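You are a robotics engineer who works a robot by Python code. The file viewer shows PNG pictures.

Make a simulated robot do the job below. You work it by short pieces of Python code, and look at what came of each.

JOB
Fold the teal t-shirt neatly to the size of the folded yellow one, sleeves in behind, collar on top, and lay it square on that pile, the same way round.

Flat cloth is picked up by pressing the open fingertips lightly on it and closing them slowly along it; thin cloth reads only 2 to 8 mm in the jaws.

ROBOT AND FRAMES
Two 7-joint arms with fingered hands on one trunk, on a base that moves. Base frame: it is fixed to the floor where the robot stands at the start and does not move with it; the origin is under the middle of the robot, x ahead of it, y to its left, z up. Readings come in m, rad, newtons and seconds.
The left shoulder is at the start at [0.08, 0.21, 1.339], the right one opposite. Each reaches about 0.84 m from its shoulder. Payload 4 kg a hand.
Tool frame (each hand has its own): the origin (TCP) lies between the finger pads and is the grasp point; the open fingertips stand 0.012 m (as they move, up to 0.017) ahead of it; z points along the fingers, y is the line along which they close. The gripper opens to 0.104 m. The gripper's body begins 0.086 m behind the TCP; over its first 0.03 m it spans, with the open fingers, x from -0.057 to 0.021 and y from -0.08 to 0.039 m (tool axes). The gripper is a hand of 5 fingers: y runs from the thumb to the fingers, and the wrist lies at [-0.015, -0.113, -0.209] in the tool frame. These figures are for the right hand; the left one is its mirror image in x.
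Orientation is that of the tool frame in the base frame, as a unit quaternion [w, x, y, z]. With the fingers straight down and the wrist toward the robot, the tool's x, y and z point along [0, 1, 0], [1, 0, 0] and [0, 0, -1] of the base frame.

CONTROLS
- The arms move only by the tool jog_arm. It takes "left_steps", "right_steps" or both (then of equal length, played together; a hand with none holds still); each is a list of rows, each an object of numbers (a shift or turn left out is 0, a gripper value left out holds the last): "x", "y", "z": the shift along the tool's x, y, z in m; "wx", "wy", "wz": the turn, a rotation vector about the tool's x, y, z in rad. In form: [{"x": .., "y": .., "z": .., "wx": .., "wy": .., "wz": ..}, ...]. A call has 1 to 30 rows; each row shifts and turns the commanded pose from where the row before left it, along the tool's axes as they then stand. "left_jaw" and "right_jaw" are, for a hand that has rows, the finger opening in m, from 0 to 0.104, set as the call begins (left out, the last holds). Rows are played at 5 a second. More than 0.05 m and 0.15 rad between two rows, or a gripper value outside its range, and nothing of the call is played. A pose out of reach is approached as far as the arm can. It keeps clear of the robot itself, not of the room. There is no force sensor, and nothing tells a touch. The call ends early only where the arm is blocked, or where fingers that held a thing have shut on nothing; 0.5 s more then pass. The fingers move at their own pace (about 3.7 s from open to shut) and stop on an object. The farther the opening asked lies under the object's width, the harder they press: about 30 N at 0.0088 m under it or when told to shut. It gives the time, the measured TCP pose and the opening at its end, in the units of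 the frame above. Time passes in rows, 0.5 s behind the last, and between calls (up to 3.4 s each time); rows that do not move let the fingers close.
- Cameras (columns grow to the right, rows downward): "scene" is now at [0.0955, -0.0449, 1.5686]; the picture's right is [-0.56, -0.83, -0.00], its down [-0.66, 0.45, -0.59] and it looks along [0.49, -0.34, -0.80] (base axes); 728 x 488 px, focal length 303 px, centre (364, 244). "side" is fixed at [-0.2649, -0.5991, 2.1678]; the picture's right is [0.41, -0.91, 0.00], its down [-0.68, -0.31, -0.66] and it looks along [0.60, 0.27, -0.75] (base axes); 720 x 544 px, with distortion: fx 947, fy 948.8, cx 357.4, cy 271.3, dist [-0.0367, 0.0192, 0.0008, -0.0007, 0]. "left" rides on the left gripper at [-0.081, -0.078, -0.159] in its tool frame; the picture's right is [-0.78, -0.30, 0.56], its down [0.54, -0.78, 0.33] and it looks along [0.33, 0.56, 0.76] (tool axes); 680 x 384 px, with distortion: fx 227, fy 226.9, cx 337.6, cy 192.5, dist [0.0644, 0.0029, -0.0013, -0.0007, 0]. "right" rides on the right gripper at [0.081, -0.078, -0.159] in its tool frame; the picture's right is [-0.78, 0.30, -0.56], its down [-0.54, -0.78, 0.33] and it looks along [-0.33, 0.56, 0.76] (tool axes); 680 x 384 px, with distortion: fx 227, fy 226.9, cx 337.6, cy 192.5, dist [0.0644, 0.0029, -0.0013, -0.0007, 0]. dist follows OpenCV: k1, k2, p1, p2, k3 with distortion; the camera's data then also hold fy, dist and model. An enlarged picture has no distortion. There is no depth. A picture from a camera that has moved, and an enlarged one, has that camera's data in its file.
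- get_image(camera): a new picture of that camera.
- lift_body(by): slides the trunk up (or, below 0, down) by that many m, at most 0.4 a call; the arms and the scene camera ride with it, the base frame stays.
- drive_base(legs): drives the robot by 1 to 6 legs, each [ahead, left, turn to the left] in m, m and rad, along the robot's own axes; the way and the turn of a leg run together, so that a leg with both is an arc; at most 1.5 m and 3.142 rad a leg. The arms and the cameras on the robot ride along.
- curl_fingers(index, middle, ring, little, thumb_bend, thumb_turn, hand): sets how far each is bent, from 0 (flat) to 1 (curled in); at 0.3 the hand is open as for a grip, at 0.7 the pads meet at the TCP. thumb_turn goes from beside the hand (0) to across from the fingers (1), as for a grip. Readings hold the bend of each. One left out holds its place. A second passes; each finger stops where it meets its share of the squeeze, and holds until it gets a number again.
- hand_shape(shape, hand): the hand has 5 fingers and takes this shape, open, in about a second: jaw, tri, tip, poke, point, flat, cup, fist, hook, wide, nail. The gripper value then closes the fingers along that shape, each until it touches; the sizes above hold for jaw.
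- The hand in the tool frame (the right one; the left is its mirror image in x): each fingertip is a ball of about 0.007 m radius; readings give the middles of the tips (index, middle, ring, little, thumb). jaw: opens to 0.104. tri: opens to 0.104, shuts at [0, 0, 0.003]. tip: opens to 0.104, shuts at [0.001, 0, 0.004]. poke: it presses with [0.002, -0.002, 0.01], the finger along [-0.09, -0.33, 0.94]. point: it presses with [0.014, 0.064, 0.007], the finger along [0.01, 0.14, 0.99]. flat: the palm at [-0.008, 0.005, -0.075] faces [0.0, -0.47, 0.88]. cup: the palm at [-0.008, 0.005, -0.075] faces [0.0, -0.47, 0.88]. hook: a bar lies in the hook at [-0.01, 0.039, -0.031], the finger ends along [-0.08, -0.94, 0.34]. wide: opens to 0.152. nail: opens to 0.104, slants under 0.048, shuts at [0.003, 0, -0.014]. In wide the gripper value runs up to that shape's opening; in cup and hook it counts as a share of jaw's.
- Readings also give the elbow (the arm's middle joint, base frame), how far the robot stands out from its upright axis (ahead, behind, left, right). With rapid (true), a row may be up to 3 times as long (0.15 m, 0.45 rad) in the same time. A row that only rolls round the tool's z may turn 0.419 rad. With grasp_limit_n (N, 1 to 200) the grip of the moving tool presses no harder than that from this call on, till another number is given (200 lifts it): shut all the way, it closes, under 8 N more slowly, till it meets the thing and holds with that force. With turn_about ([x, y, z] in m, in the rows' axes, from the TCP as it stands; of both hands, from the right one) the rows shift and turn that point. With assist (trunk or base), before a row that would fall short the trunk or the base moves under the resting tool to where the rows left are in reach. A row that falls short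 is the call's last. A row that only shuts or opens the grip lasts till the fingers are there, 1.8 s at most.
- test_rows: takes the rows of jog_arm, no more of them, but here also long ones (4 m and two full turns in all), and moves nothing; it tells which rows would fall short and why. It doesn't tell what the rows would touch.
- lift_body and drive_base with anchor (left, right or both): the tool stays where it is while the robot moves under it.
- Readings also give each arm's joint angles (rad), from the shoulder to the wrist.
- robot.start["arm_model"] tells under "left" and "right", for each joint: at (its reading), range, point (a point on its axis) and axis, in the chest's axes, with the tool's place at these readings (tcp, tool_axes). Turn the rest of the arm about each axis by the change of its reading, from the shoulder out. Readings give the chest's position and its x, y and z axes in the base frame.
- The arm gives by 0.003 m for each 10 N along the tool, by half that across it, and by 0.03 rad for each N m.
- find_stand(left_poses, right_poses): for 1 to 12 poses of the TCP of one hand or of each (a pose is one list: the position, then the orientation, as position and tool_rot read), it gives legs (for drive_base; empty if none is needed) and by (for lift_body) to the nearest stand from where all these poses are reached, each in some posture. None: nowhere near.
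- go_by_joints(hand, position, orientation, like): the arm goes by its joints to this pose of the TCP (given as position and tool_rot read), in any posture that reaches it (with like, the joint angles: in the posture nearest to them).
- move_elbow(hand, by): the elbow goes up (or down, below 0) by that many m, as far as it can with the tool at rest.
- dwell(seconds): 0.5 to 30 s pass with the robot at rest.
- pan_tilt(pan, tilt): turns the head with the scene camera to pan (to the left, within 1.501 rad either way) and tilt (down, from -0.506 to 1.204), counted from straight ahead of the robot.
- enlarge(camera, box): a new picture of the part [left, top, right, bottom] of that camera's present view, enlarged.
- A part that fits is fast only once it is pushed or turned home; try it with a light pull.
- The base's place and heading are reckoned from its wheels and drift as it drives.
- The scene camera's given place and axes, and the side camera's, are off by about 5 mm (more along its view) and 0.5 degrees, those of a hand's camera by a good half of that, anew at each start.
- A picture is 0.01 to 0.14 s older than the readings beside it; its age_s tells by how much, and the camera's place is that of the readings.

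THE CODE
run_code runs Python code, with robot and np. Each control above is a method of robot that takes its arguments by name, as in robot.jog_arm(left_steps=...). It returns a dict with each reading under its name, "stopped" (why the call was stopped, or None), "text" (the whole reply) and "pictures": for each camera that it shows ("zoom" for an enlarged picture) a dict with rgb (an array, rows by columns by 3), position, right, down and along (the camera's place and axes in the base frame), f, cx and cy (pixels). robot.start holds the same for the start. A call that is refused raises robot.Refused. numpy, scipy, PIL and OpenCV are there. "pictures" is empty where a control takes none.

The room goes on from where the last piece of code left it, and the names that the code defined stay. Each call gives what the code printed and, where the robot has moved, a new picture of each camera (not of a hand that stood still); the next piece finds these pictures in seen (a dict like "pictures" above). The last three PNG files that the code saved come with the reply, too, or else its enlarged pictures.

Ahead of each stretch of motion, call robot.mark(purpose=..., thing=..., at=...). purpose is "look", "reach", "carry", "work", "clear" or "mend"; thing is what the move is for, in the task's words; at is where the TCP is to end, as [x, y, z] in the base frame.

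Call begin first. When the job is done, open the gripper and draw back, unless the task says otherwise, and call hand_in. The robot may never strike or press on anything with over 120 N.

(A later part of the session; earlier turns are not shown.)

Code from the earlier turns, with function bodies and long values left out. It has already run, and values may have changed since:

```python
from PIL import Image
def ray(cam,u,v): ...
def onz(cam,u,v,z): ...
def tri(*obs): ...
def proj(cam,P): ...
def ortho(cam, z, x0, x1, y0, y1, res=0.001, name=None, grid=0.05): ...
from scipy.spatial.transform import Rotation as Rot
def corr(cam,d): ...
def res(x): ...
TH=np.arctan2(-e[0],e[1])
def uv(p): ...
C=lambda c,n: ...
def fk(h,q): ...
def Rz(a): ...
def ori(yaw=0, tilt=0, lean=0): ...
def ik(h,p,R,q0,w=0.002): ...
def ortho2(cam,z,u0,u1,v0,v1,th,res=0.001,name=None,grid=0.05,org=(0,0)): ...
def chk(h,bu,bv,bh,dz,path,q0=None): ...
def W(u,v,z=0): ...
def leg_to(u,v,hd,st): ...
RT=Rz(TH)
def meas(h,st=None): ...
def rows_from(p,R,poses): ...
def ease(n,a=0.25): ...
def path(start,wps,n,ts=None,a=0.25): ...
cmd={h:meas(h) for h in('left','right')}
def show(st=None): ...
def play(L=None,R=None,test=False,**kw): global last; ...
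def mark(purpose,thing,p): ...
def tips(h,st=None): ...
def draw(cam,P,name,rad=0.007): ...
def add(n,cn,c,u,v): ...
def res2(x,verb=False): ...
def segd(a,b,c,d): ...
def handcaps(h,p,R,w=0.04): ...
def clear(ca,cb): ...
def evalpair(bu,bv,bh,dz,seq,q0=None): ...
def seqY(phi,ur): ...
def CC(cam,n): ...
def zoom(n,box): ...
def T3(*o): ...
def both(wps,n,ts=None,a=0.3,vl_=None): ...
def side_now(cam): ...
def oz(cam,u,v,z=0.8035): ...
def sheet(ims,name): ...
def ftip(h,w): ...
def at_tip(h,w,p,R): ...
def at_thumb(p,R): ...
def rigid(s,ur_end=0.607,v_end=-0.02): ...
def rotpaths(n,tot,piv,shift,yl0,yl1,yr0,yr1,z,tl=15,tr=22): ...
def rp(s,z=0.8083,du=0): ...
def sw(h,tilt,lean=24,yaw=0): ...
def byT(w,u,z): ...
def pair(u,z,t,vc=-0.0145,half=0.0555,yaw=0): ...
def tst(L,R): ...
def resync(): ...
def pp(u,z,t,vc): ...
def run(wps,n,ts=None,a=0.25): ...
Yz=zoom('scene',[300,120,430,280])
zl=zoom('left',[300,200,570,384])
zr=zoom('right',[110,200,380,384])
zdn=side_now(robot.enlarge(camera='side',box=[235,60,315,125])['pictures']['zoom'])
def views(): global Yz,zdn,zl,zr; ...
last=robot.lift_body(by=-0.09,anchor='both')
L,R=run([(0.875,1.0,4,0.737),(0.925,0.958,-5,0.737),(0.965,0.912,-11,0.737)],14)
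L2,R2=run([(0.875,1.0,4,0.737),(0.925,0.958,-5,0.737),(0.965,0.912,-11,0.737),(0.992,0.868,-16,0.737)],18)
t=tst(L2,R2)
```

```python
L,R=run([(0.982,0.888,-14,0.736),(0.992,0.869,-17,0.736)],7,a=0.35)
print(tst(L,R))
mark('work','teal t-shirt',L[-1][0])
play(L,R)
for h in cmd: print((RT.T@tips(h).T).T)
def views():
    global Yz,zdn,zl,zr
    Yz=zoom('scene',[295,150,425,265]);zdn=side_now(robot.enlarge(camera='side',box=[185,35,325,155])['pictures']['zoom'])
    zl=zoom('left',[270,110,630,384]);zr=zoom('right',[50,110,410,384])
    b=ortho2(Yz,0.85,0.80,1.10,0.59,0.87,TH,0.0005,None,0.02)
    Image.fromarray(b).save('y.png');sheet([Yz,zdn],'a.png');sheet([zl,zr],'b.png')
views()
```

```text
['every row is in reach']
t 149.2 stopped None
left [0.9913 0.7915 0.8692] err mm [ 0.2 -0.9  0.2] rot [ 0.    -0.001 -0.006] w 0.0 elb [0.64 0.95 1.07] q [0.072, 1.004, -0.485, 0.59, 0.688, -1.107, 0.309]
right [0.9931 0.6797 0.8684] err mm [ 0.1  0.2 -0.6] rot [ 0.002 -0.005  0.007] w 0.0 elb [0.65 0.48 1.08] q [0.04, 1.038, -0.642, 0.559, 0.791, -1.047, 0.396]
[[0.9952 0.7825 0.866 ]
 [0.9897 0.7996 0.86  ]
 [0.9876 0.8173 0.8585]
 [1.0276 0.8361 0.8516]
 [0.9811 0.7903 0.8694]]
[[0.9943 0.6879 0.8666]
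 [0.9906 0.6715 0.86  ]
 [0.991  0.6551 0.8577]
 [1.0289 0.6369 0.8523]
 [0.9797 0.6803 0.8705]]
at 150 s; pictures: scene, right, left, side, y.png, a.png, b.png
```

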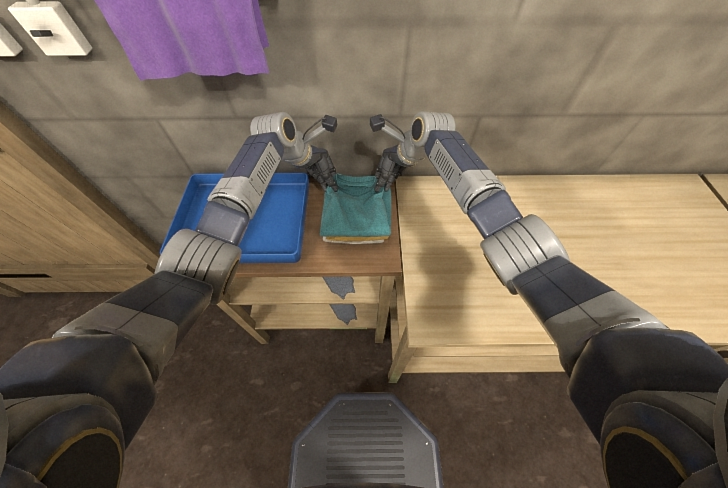

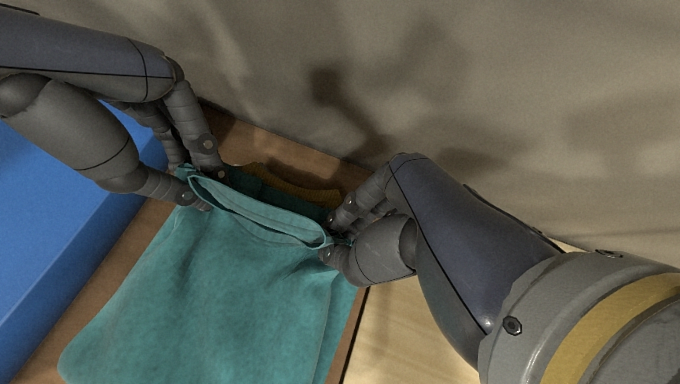

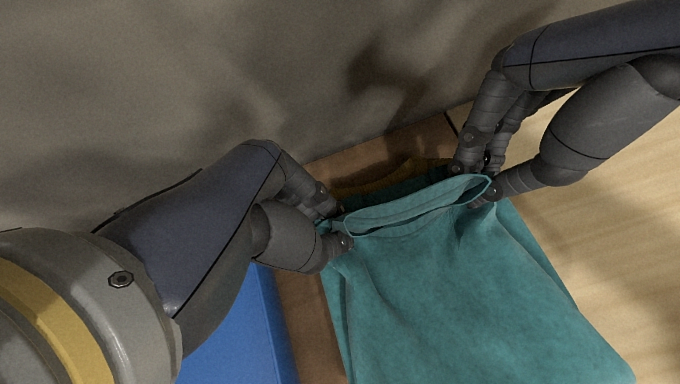

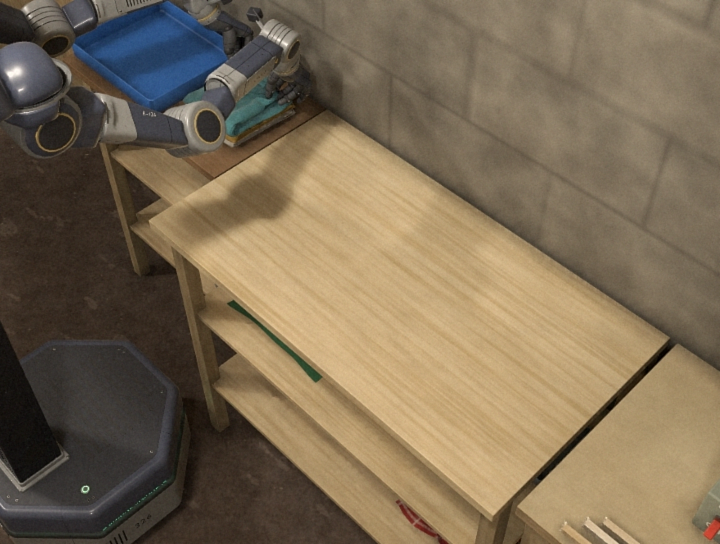

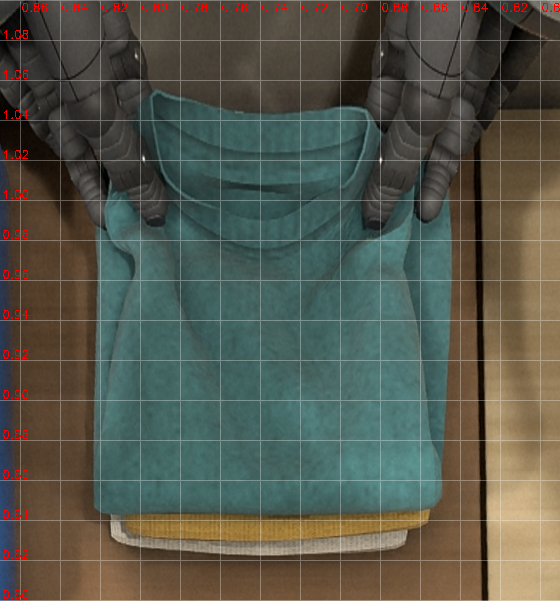

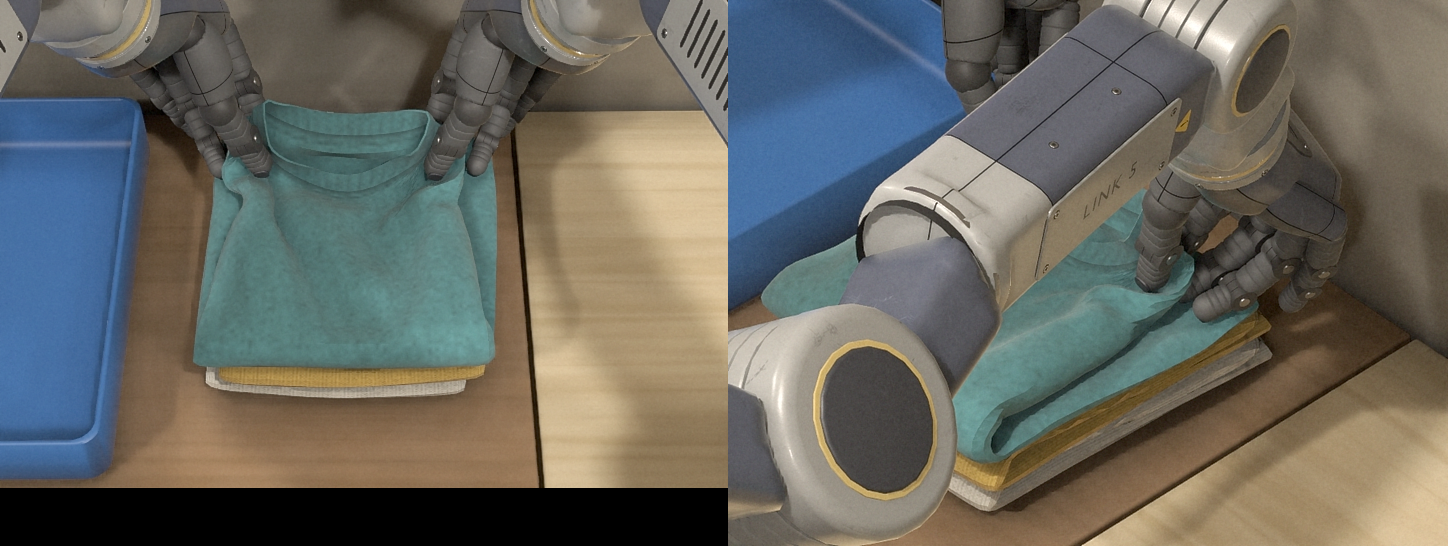

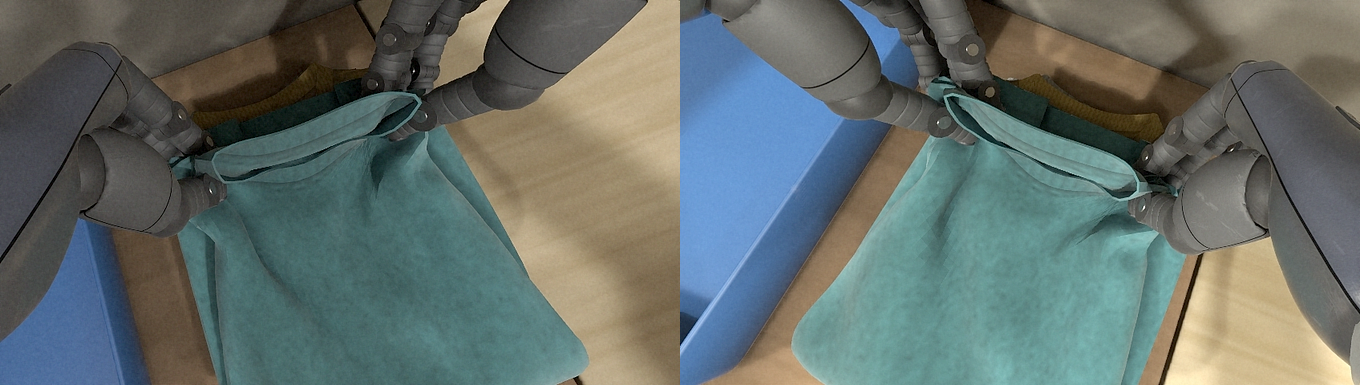

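```python
def pq(u,z,t,out,vc=0.736,lean=24):
    d=Rz(np.radians(1))@np.array([0,0.0565+out,0]);c=np.array([u,vc,z])
    return (c+d,sw('left',t,lean,1)),(c-d,sw('right',t,lean,1))
def runq(wps,n,ts=None,a=0.25):
    w=[pq(*x) for x in wps]
    return path(cmd['left'],[x[0] for x in w],n,ts,a),path(cmd['right'],[x[1] for x in w],n,ts,a)
L,R=runq([(1.011,0.874,-6,0.007)],8,a=0)
print(tst(L,R))
mark('clear','teal t-shirt',L[-1][0])
play(L,R,left_jaw=0.042,right_jaw=0.042)
for h in cmd: print((RT.T@tips(h).T).T)
views()
```

```text
['every row is in reach']
t 151.7 stopped None
left [1.0105 0.7992 0.8741] err mm [ 0.6 -0.3  0.1] rot [ 0.001 -0.002 -0.006] w 0.0419 elb [0.62 0.96 1.05] q [0.131, 0.918, -0.529, 0.726, 0.672, -0.951, 0.283]
right [1.0114 0.6721 0.8732] err mm [-0.7 -0.4 -0.8] rot [-0.003  0.     0.004] w 0.0428 elb [0.63 0.47 1.06] q [0.101, 0.949, -0.658, 0.705, 0.717, -0.904, 0.389]
[[1.0382 0.7923 0.8702]
 [1.037  0.8085 0.8629]
 [1.0377 0.8252 0.86  ]
 [1.0402 0.8436 0.8648]
 [0.9817 0.7976 0.8741]]
[[1.0389 0.6798 0.8693]
 [1.0388 0.664  0.863 ]
 [1.0399 0.6465 0.8592]
 [1.0424 0.6287 0.8634]
 [0.983  0.6728 0.8742]]
at 152 s; pictures: scene, right, left, side, y.png, a.png, b.png
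```

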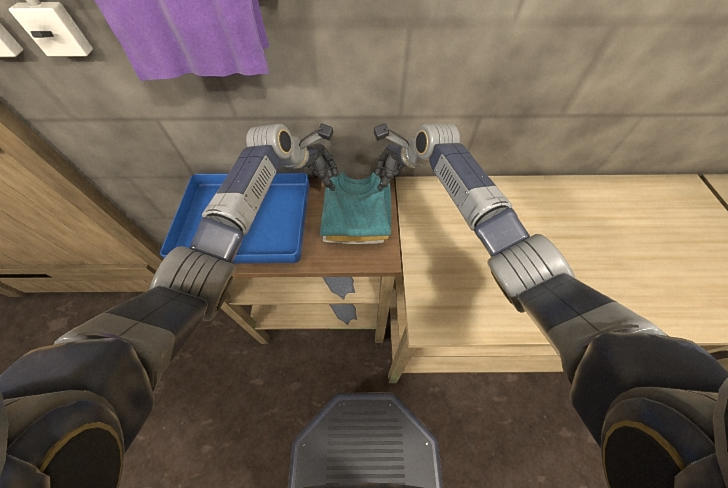

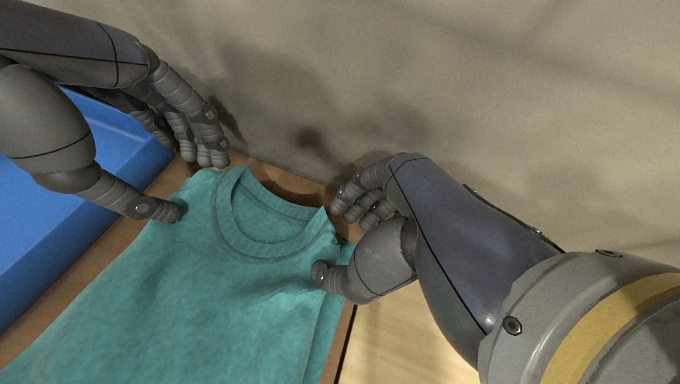

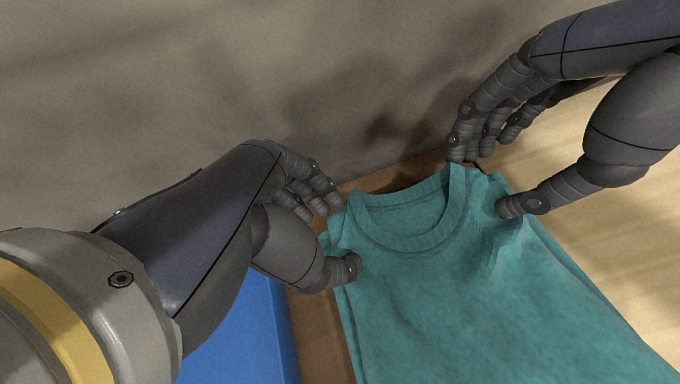

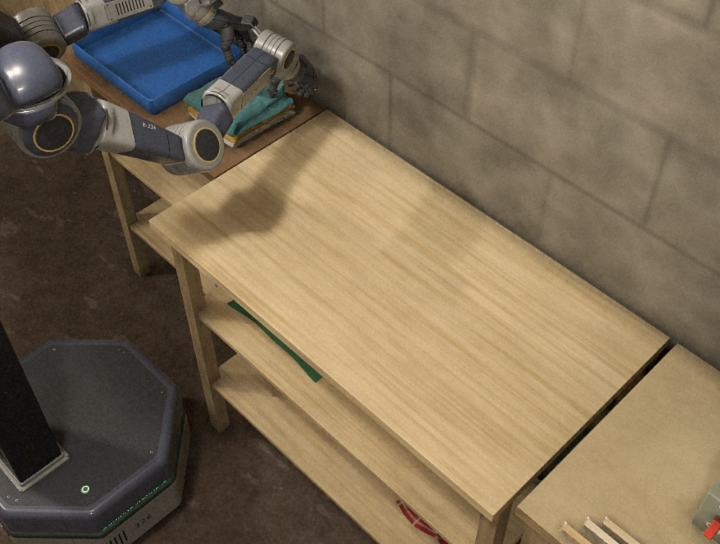

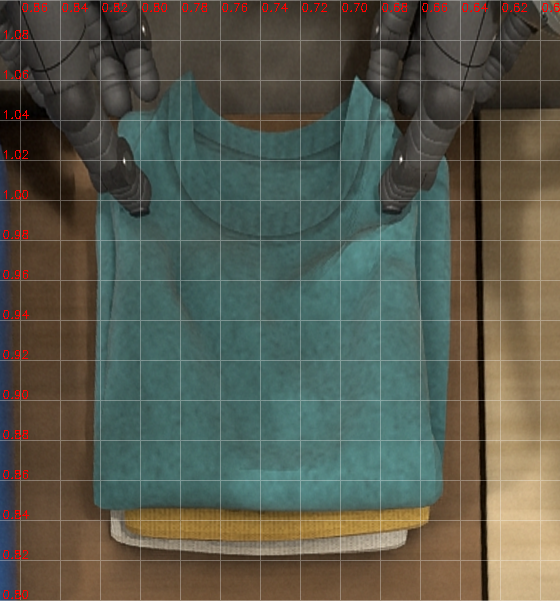

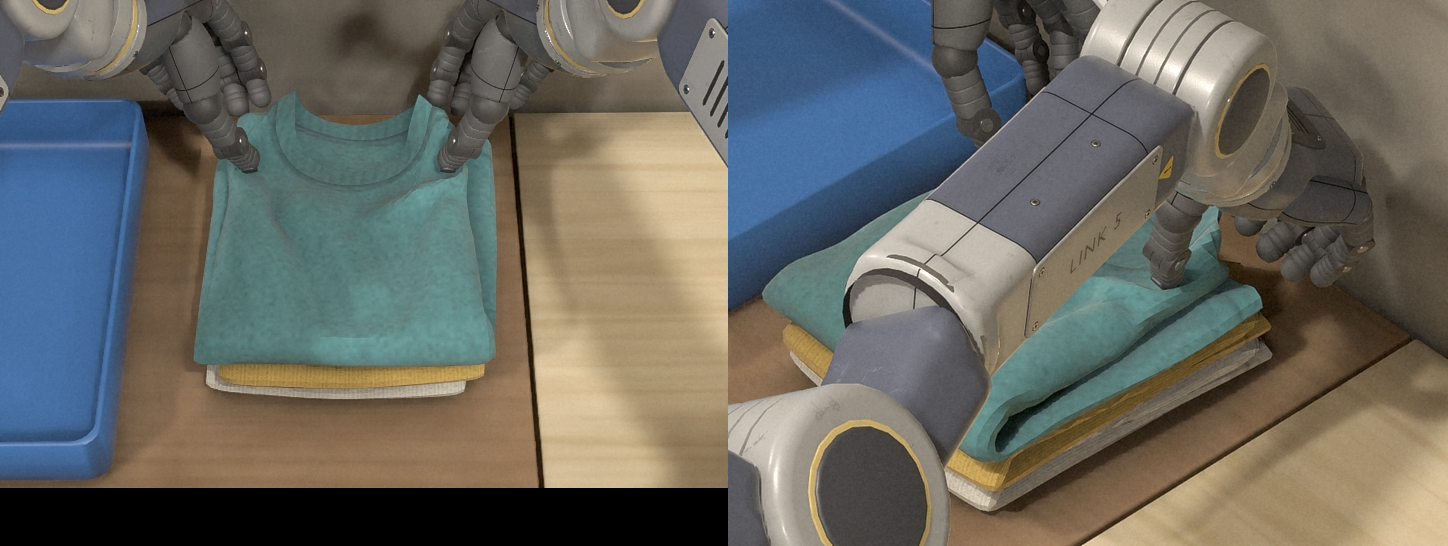

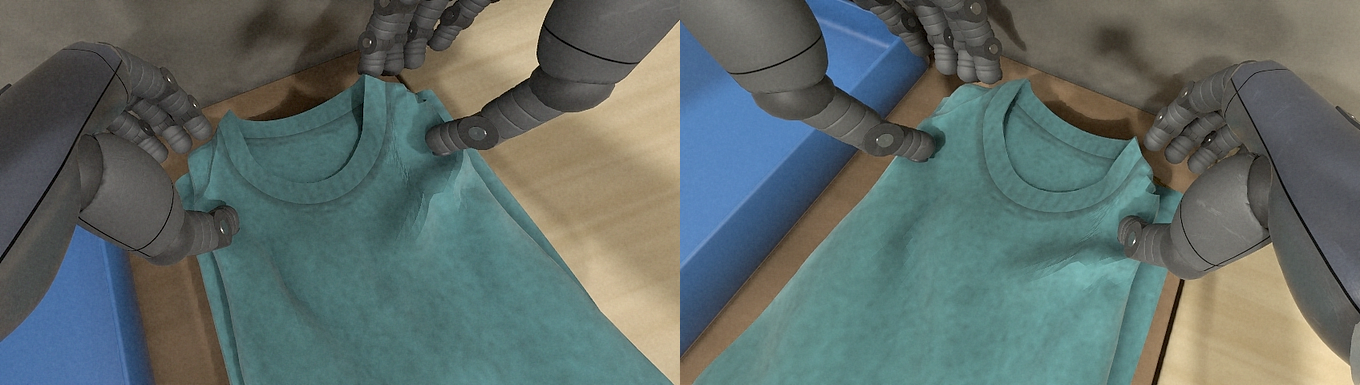

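```python
L,R=runq([(1.011,0.905,-2,0.016),(0.99,0.935,6,0.03),(0.90,0.965,18,0.085)],13,ts=[0.3,0.55,1])
print(tst(L,R))
mark('clear','teal t-shirt',L[-1][0])
play(L,R)
views()
```

```text
['every row is in reach']
t 155.1 stopped None
left [0.8978 0.8767 0.9647] err mm [ 0.2 -0.7 -0.3] rot [-0.001 -0.    -0.001] w 0.0419 elb [0.46 0.98 0.96] q [0.557, 0.36, -0.515, 1.696, 0.569, -1.03, 0.07]
right [0.9021 0.5943 0.9649] err mm [-0.3 -0.2 -0.1] rot [-0.003 -0.005  0.004] w 0.0428 elb [0.48 0.43 0.97] q [0.623, 0.394, -0.74, 1.71, 0.487, -0.969, 0.25]
at 155 s; pictures: scene, right, left, side, y.png, a.png, b.png
```

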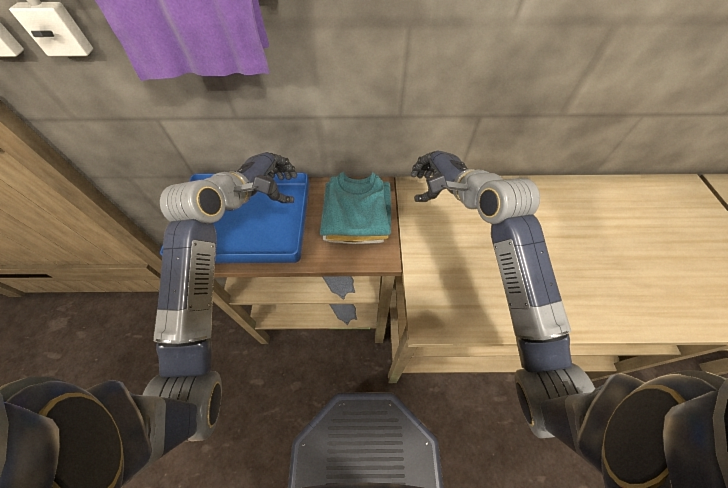

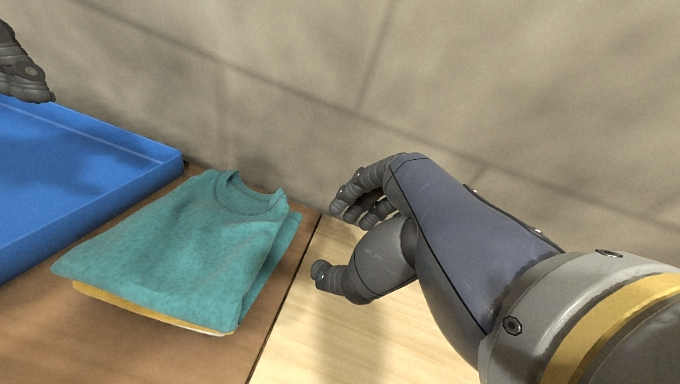

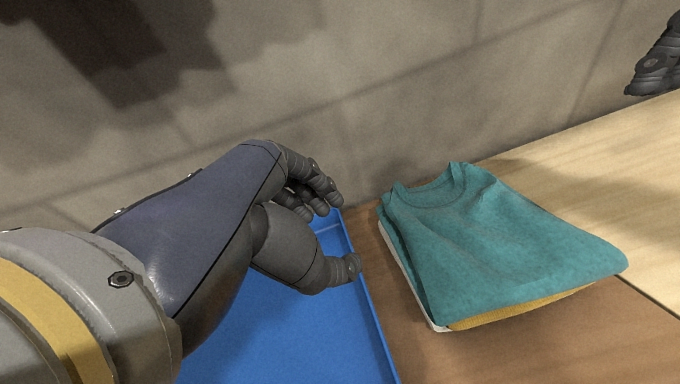

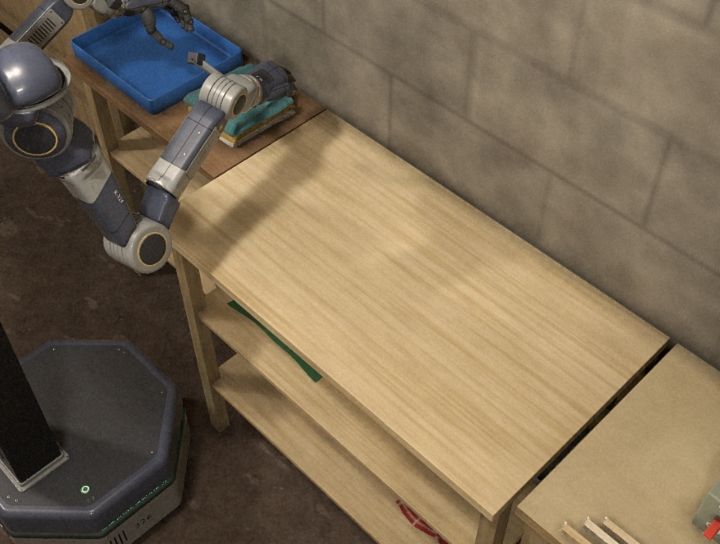

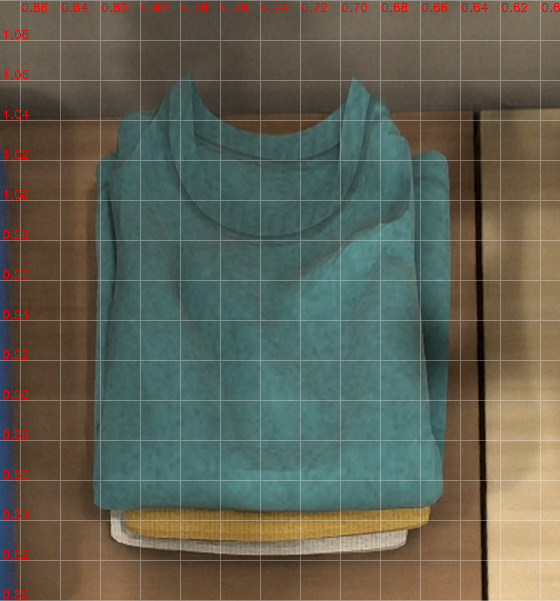

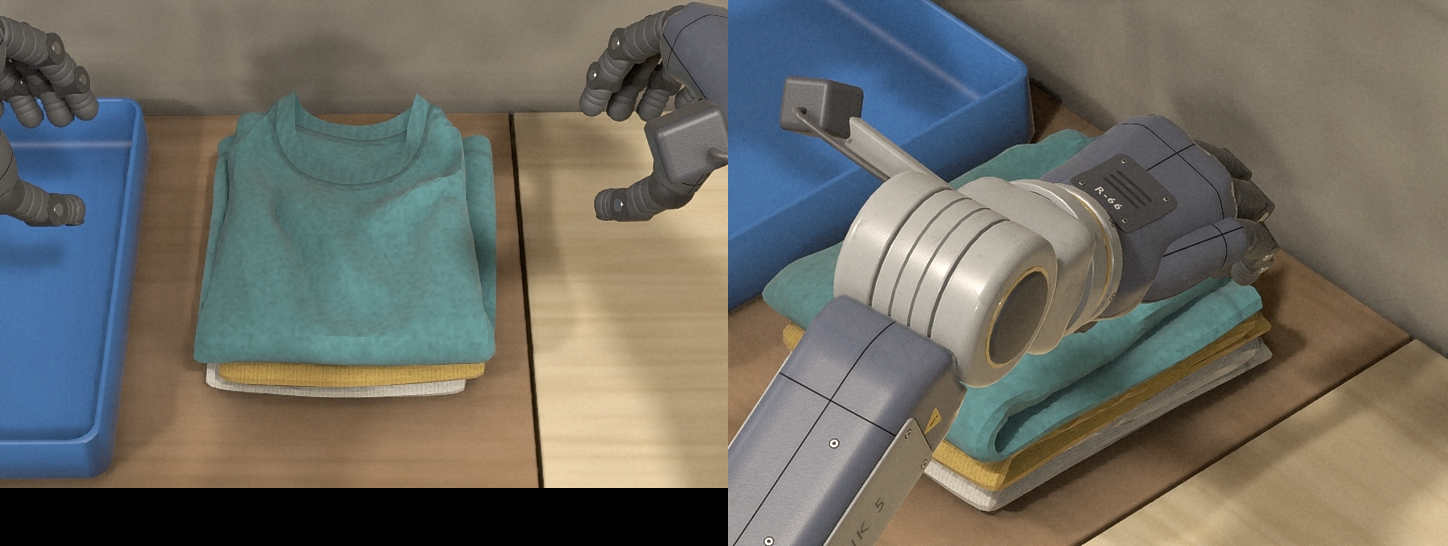

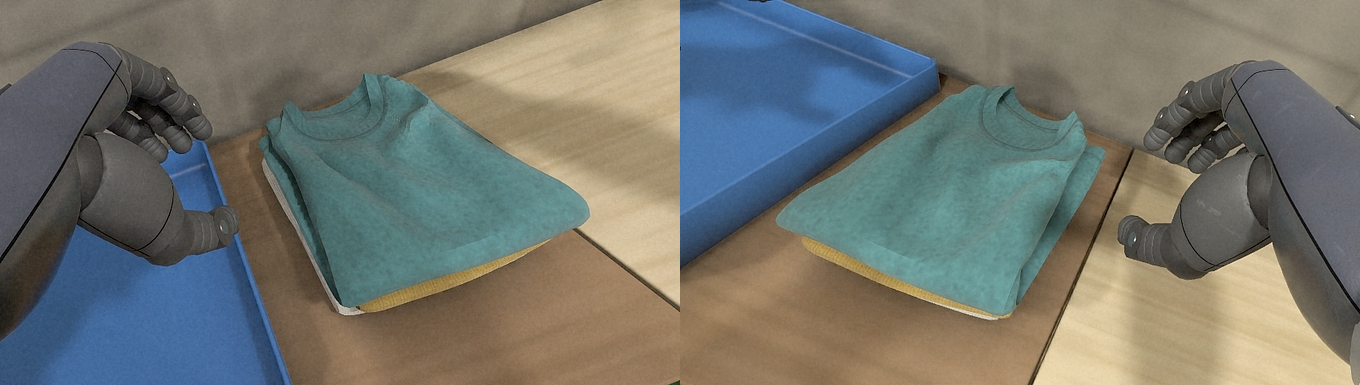

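```python
print('colL',T3((Yz,294,92),(zl,289,102),(zr,332,86)))
print('colR',T3((Yz,417,93),(zl,365,73),(zr,394,111)))
print('neck low',T3((Yz,350,185),(zl,352,140),(zr,340,148)))
print('foldL',T3((Yz,196,358),(zr,98,222)),T3((Yz,197,360),(zl,343,305)))
print('foldR',T3((Yz,494,355),(zl,589,213)),T3((Yz,492,358),(zr,333,315)))
print('hemR',T3((Yz,490,140),(zr,423,149)))
print('shL',T3((Yz,240,117),(zl,268,122),(zr,290,86)))
zl2=zoom('left',[370,150,640,340]);zr2=zoom('right',[40,160,310,345])
# dense stereo between the two hand cameras by sweeping horizontal planes
def plane(cam,z): return ortho2(cam,z,0.82,1.07,0.62,0.85,TH,0.001,None,0).astype(np.float32)
from scipy.ndimage import gaussian_filter as gf
def feat(im):
    g=np.log(im.mean(2)+5);g=gf(g,0.7)-gf(g,3);return g/np.sqrt(gf(g*g,5)+1e-6)
zsn=np.arange(0.83,0.90,0.001);sc=[]
for z in zsn:
    a,b,c=[feat(plane(k,z)) for k in(zl2,zr2,Yz)]
    sc.append(gf(a*b+a*c+b*c,4))
sc=np.array(sc);H=zsn[sc.argmax(0)];Cf=sc.max(0)
print('rows u 1.03..0.85, cols v 0.81..0.66')
for u in np.arange(1.03,0.845,-0.02):
    i=int(round((1.07-u)*1000));print('%.2f'%u,' '.join(('%.3f'%H[i,j] if Cf[i,j]>0.9 else '  -  ') for j in [int(round((0.85-v)*1000)) for v in np.arange(0.81,0.655,-0.0167)]))
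sheet([zl2,zr2],'b.png')
```

```text
colL (array([1.0455, 0.7731, 0.8657]), [0.0008, 0.0005, 0.0003])
colR (array([1.0314, 0.6932, 0.879 ]), [0.0011, 0.0004, 0.0011])
neck low (array([0.9924, 0.7327, 0.8353]), [0.004, 0.0026, 0.0024])
foldL (array([0.848 , 0.8211, 0.8489]), [0.0012, 0.0012]) (array([0.8493, 0.8213, 0.847 ]), [0.0001, 0.0001])
foldR (array([0.8488, 0.6499, 0.8553]), [0.0003, 0.0003]) (array([0.8507, 0.6492, 0.8471]), [0.0016, 0.0016])
hemR (array([1.0062, 0.6476, 0.8657]), [0.0007, 0.0007])
shL (array([1.0217, 0.806 , 0.8673]), [0.0008, 0.0016, 0.0022])
rows u 1.03..0.85, cols v 0.81..0.66
1.03 0.863   -     -   0.851 0.852 0.850 0.853 0.878   -     -  
1.01 0.863   -   0.861   -   0.853 0.860 0.851 0.870 0.878   -  
0.99 0.864   -   0.858 0.856   -     -   0.855 0.859 0.866 0.865
0.97 0.865   -     -   0.862 0.862 0.858 0.858 0.866 0.871 0.867
0.95 0.866   -   0.868 0.868 0.867 0.862 0.868 0.867 0.871 0.863
0.93   -     -   0.875 0.868 0.869 0.862 0.861 0.865 0.872 0.862
0.91   -     -   0.876 0.864 0.867   -   0.861   -   0.873 0.860
0.89   -   0.873 0.875 0.865 0.864 0.866 0.865   -   0.875   -  
0.87   -   0.869 0.873 0.869 0.865 0.864 0.865 0.873 0.874   -  
0.85   -   0.866 0.868 0.869 0.870 0.869 0.868 0.869 0.870   -
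at 155 s; pictures: b.png
```

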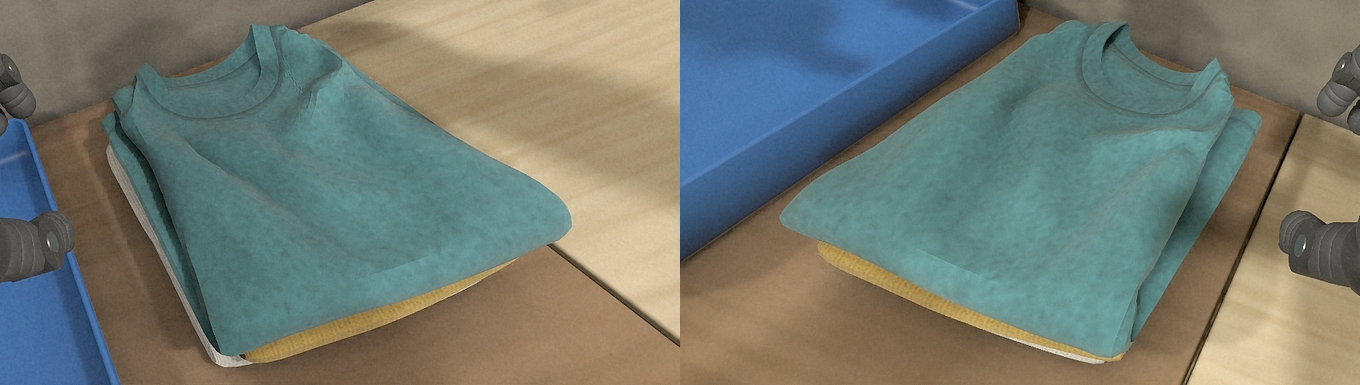

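```python
mark('work','teal t-shirt',cmd['right'][0])
last=robot.hand_shape(shape='flat',hand='right')
ft=np.array(last['right_fingertips']);print(ft,last['right_bend'])
pal=np.array([-0.008,0.005,-0.075]);nrm=np.array([0,-0.47,0.88]);nrm/=np.linalg.norm(nrm);alg=np.array([0,nrm[2],-nrm[1]])
print('below palm plane',(ft-pal)@nrm+0.007,'along',(ft-pal)@alg)
zs=zoom('scene',[380,110,540,240]);zr=zoom('right',[230,40,600,340]);zl=zoom('left',[500,0,680,140]);zd=robot.enlarge(camera='side',box=[190,30,340,150])['pictures']['zoom']
sheet([zs,zd],'a.png');sheet([zr,zl],'b.png')
```

```text
[[ 0.0109  0.0936 -0.0213]
 [-0.0109  0.1029 -0.0161]
 [-0.0319  0.0901 -0.0172]
 [-0.054   0.0693 -0.0299]
 [ 0.0456  0.053  -0.0448]] [0.02, 0.02, 0.07, 0.1, 0.34, 0.18]
below palm plane [0.0126 0.0128 0.0179 0.0165 0.011 ] along [0.1035 0.1141 0.1023 0.078  0.0566]
at 156 s; pictures: scene, right, side, a.png, b.png
```

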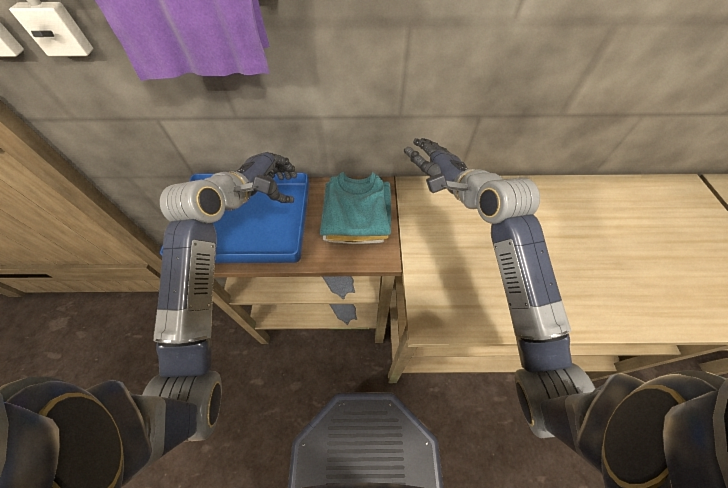

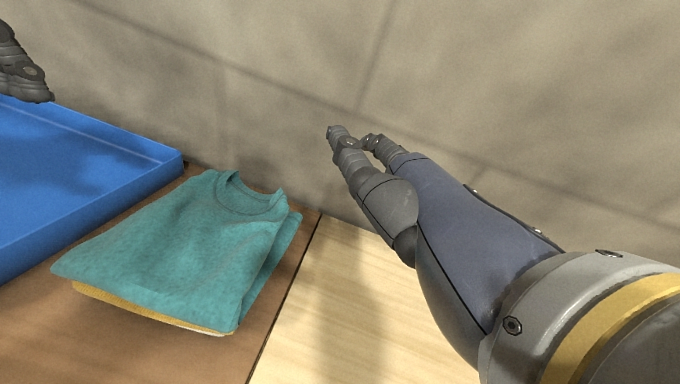

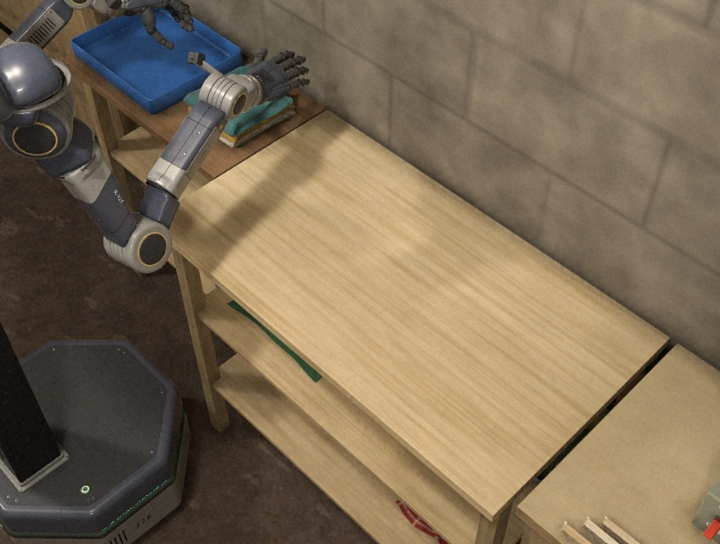

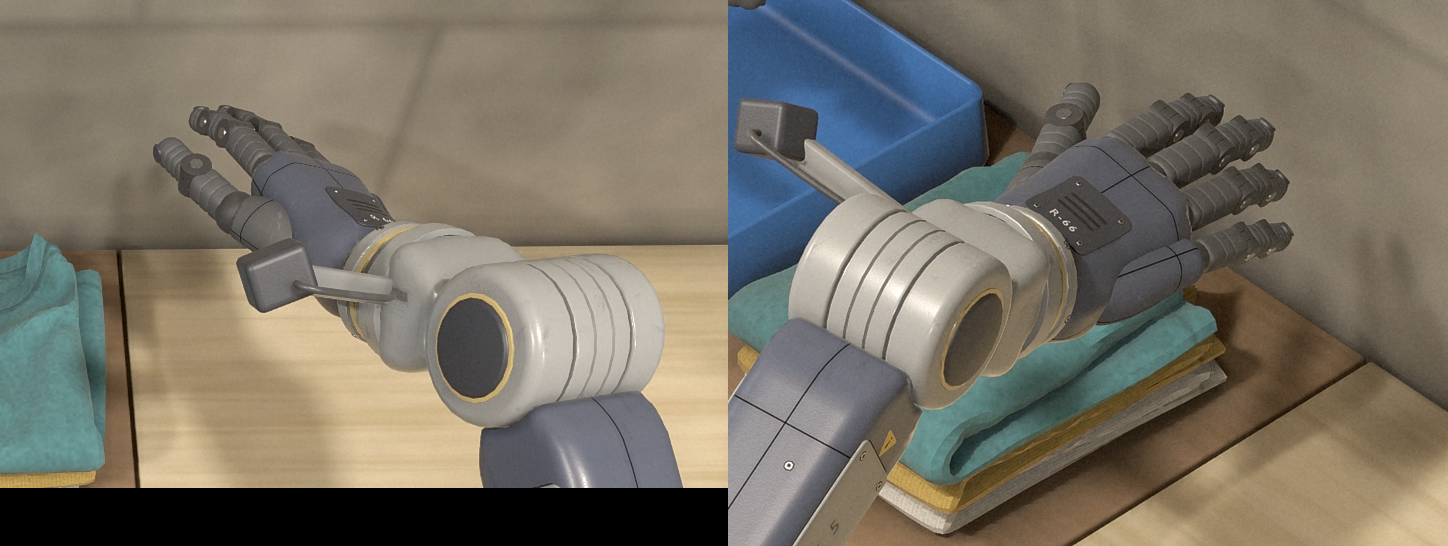

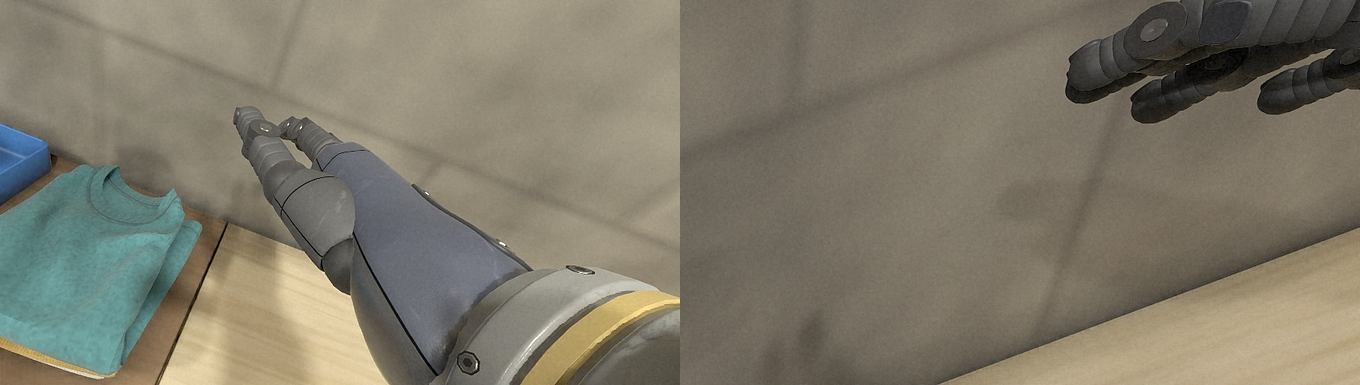

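```python
FT=np.array(last['right_fingertips'])
def pat(utip,v,zb,tilt):
    R=ori(1,tilt)@Rot.from_rotvec(alg*np.radians(0)).as_matrix()
    best=None
    for roll in(-3.5,3.5):
        Rr=R@Rot.from_rotvec(alg*np.radians(roll)).as_matrix();zz=(FT@Rr.T)[:4,2]
        if best is None or np.ptp(zz)<best[0]:best=(np.ptp(zz),Rr)
    Rr=best[1];P=FT@Rr.T
    return np.array([utip-P[1,0],v,zb+0.007-P[:4,2].min()]),Rr
a=pat(1.032,0.712,0.853,30);print(a[0],a[0]+FT@a[1].T,a[0]+a[1]@pal)
up=lambda a,d:(a[0]+[0,0,d],a[1])
R=path(cmd['right'],[up(a,0.06),up(a,0.025),a],17,ts=[0.55,0.78,1],a=0.35)
L=path(cmd['left'],[((0.80,0.97,1.0),sw('left',15,12)),((0.72,1.0,1.03),sw('left',12,0))],11);L+=[L[-1]]*6
print(min(clear(handcaps('left',*x,0.1),handcaps('right',*y,0.1)) for x,y in zip(L,R)),tst(L,R))
mark('work','teal t-shirt',a[0])
play(L,R,left_jaw=0.104)
print((RT.T@tips('right').T).T)
zs=zoom('scene',[280,150,430,280]);zr=zoom('right',[130,40,530,384]);sheet([zs,zr],'a.png')
```

```text
[0.9508 0.712  0.7982] [[1.021  0.7279 0.8627]
 [1.032  0.7064 0.8642]
 [1.0207 0.6849 0.86  ]
 [0.9967 0.6625 0.8619]
 [0.9736 0.7619 0.8606]] [0.9177 0.7076 0.866 ]
0.16982510039619736 ['every row is in reach']
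t 159.7 stopped None
left [0.7216 1.0011 1.03  ] err mm [ 1.6  1.1 -0. ] rot [-0.002 -0.002 -0.006] w 0.0953 elb [0.42 0.97 0.95] q [0.927, 0.232, -0.449, 2.332, 0.454, -1.705, -0.206]
right [0.9495 0.7125 0.7978] err mm [-1.3  0.5 -0.4] rot [-0.004  0.006  0.002] w 0.0959 elb [0.53 0.5  0.98] q [-0.082, 0.49, -0.789, 0.955, -0.881, -0.724, 1.41]
[[1.0204 0.7298 0.8653]
 [1.0324 0.7074 0.8688]
 [1.0227 0.686  0.8643]
 [0.9975 0.6628 0.8701]
 [0.9749 0.7574 0.8639]]
at 160 s; pictures: scene, right, left, side, a.png
```

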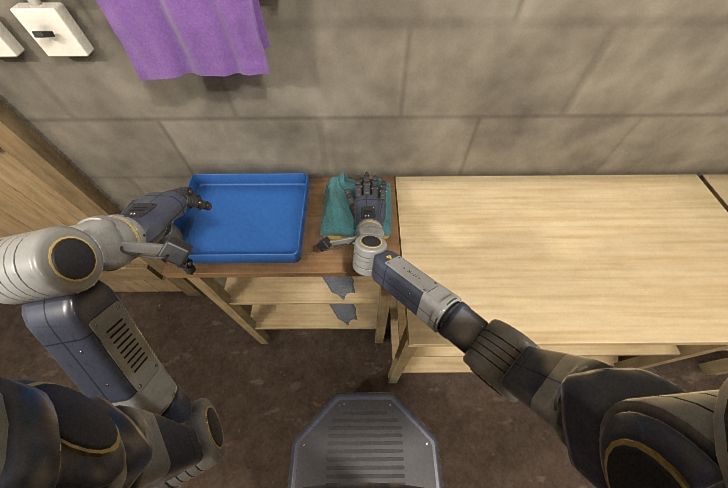

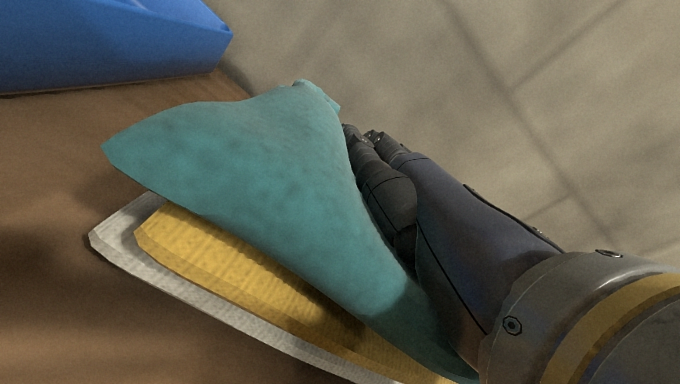

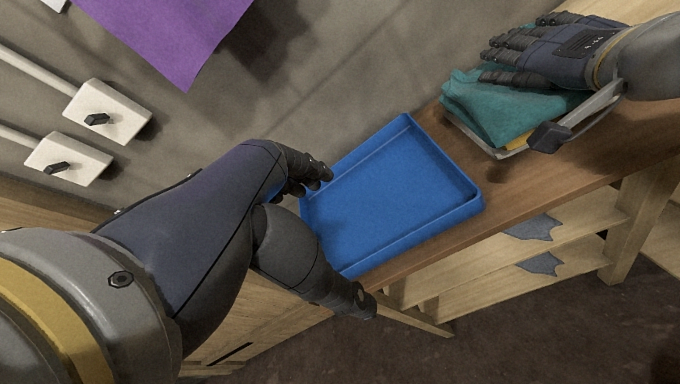

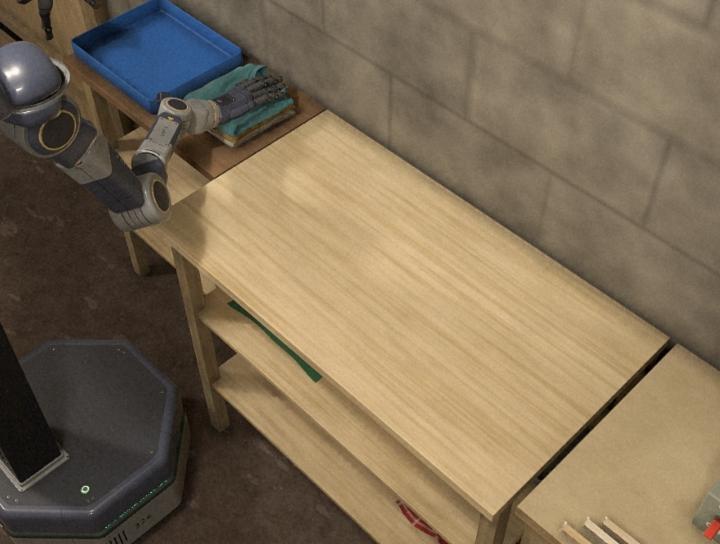

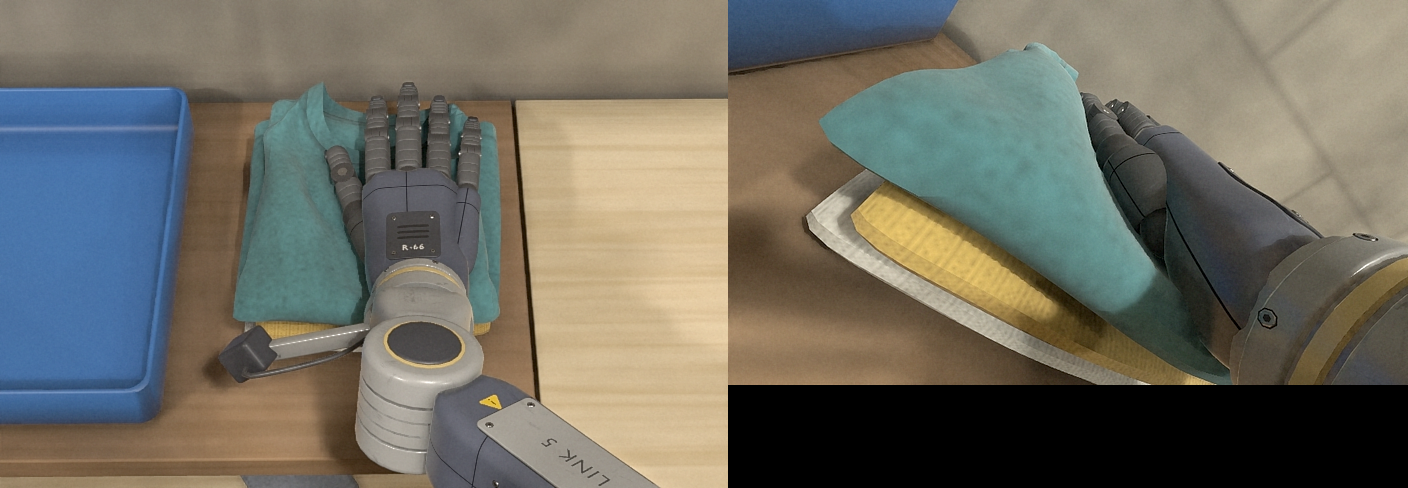

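```python
le=CC(seen['left'],'left')
print('tray corner',T3((zs,158,404),(le,483,201)),T3((zs,186,90),(le,406,114)))
b=pat(1.032,0.785,0.853,30)
Rb=Rz(np.radians(5));c0=np.array([0.99,0.785,0]);b=(c0+Rb@(b[0]-c0),Rb@b[1])
print('cam',b[0]+b[1]@np.array([0.081,-0.078,-0.159]),'tips',b[0]+FT@b[1].T)
```

```text
tray corner (array([0.8071, 0.8745, 0.8079]), [0.0004, 0.0004]) (array([1.0662, 0.8795, 0.8359]), [0.0013, 0.0013])
cam [0.7958 0.8529 0.8918] tips [[1.0195 0.8036 0.8627]
 [1.0323 0.783  0.8642]
 [1.0229 0.7607 0.86  ]
 [1.001  0.7363 0.8619]
 [0.9693 0.8332 0.8606]]
at 160 s; pictures: none, as the robot has not moved
```

```python
R=path(cmd['right'],[up(a,0.035),up(b,0.035),b],15,ts=[0.3,0.62,1],a=0.25);R+=[R[-1]]
print(tst([cmd['left']]*len(R),R))
mark('work','teal t-shirt',b[0])
play(None,R)
print((RT.T@tips('right').T).T)
endp=(np.array([0.72,0.50,1.0]),ori(5,15))
R=path(cmd['right'],[up(b,0.045),((0.87,0.68,0.92),ori(5,24)),endp],15,ts=[0.25,0.58,1])
print(tst([cmd['left']]*len(R),R))
mark('clear','teal t-shirt',endp[0])
play(None,R)
Yz=zoom('scene',[295,150,425,265]);zdn=side_now(robot.enlarge(camera='side',box=[175,45,315,160])['pictures']['zoom'])
zl=zoom('left',[410,30,630,185]);zr=zoom('right',[0,120,260,300])
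b_=ortho2(Yz,0.855,0.80,1.10,0.59,0.87,TH,0.0005,None,0.02)
Image.fromarray(b_).save('y.png');sheet([Yz,zdn],'a.png');sheet([zl,zr],'b.png')
```

```text
['every row is in reach']
t 166.7 stopped None
left [0.7216 1.0013 1.0299] err mm [ 1.6  1.3 -0.1] rot [-0.002 -0.002 -0.006] w 0.0952 elb [0.42 0.97 0.95] q [0.927, 0.232, -0.449, 2.334, 0.456, -1.705, -0.206]
right [0.9494 0.782  0.7977] err mm [-1.6  0.4 -0.5] rot [0.002 0.003 0.001] w 0.0959 elb [0.56 0.53 1.  ] q [-0.258, 0.609, -0.813, 0.794, -0.848, -0.726, 1.511]
[[1.0184 0.805  0.8655]
 [1.0323 0.7837 0.8689]
 [1.0244 0.7624 0.8649]
 [1.0014 0.7362 0.8698]
 [0.9697 0.8305 0.8634]]
['every row is in reach']
t 170.9 stopped None
left [0.7209 1.0008 1.0302] err mm [0.9 0.8 0.2] rot [-0.002 -0.002 -0.006] w 0.0952 elb [0.42 0.97 0.95] q [0.927, 0.234, -0.449, 2.332, 0.454, -1.705, -0.204]
right [0.7198 0.4997 0.9997] err mm [-0.2 -0.3 -0.3] rot [-0.002 -0.002  0.003] w 0.0959 elb [0.36 0.52 0.95] q [0.583, -0.105, -0.367, 2.419, 0.206, -1.44, -0.239]
at 172 s; pictures: scene, right, side, y.png, a.png, b.png
```

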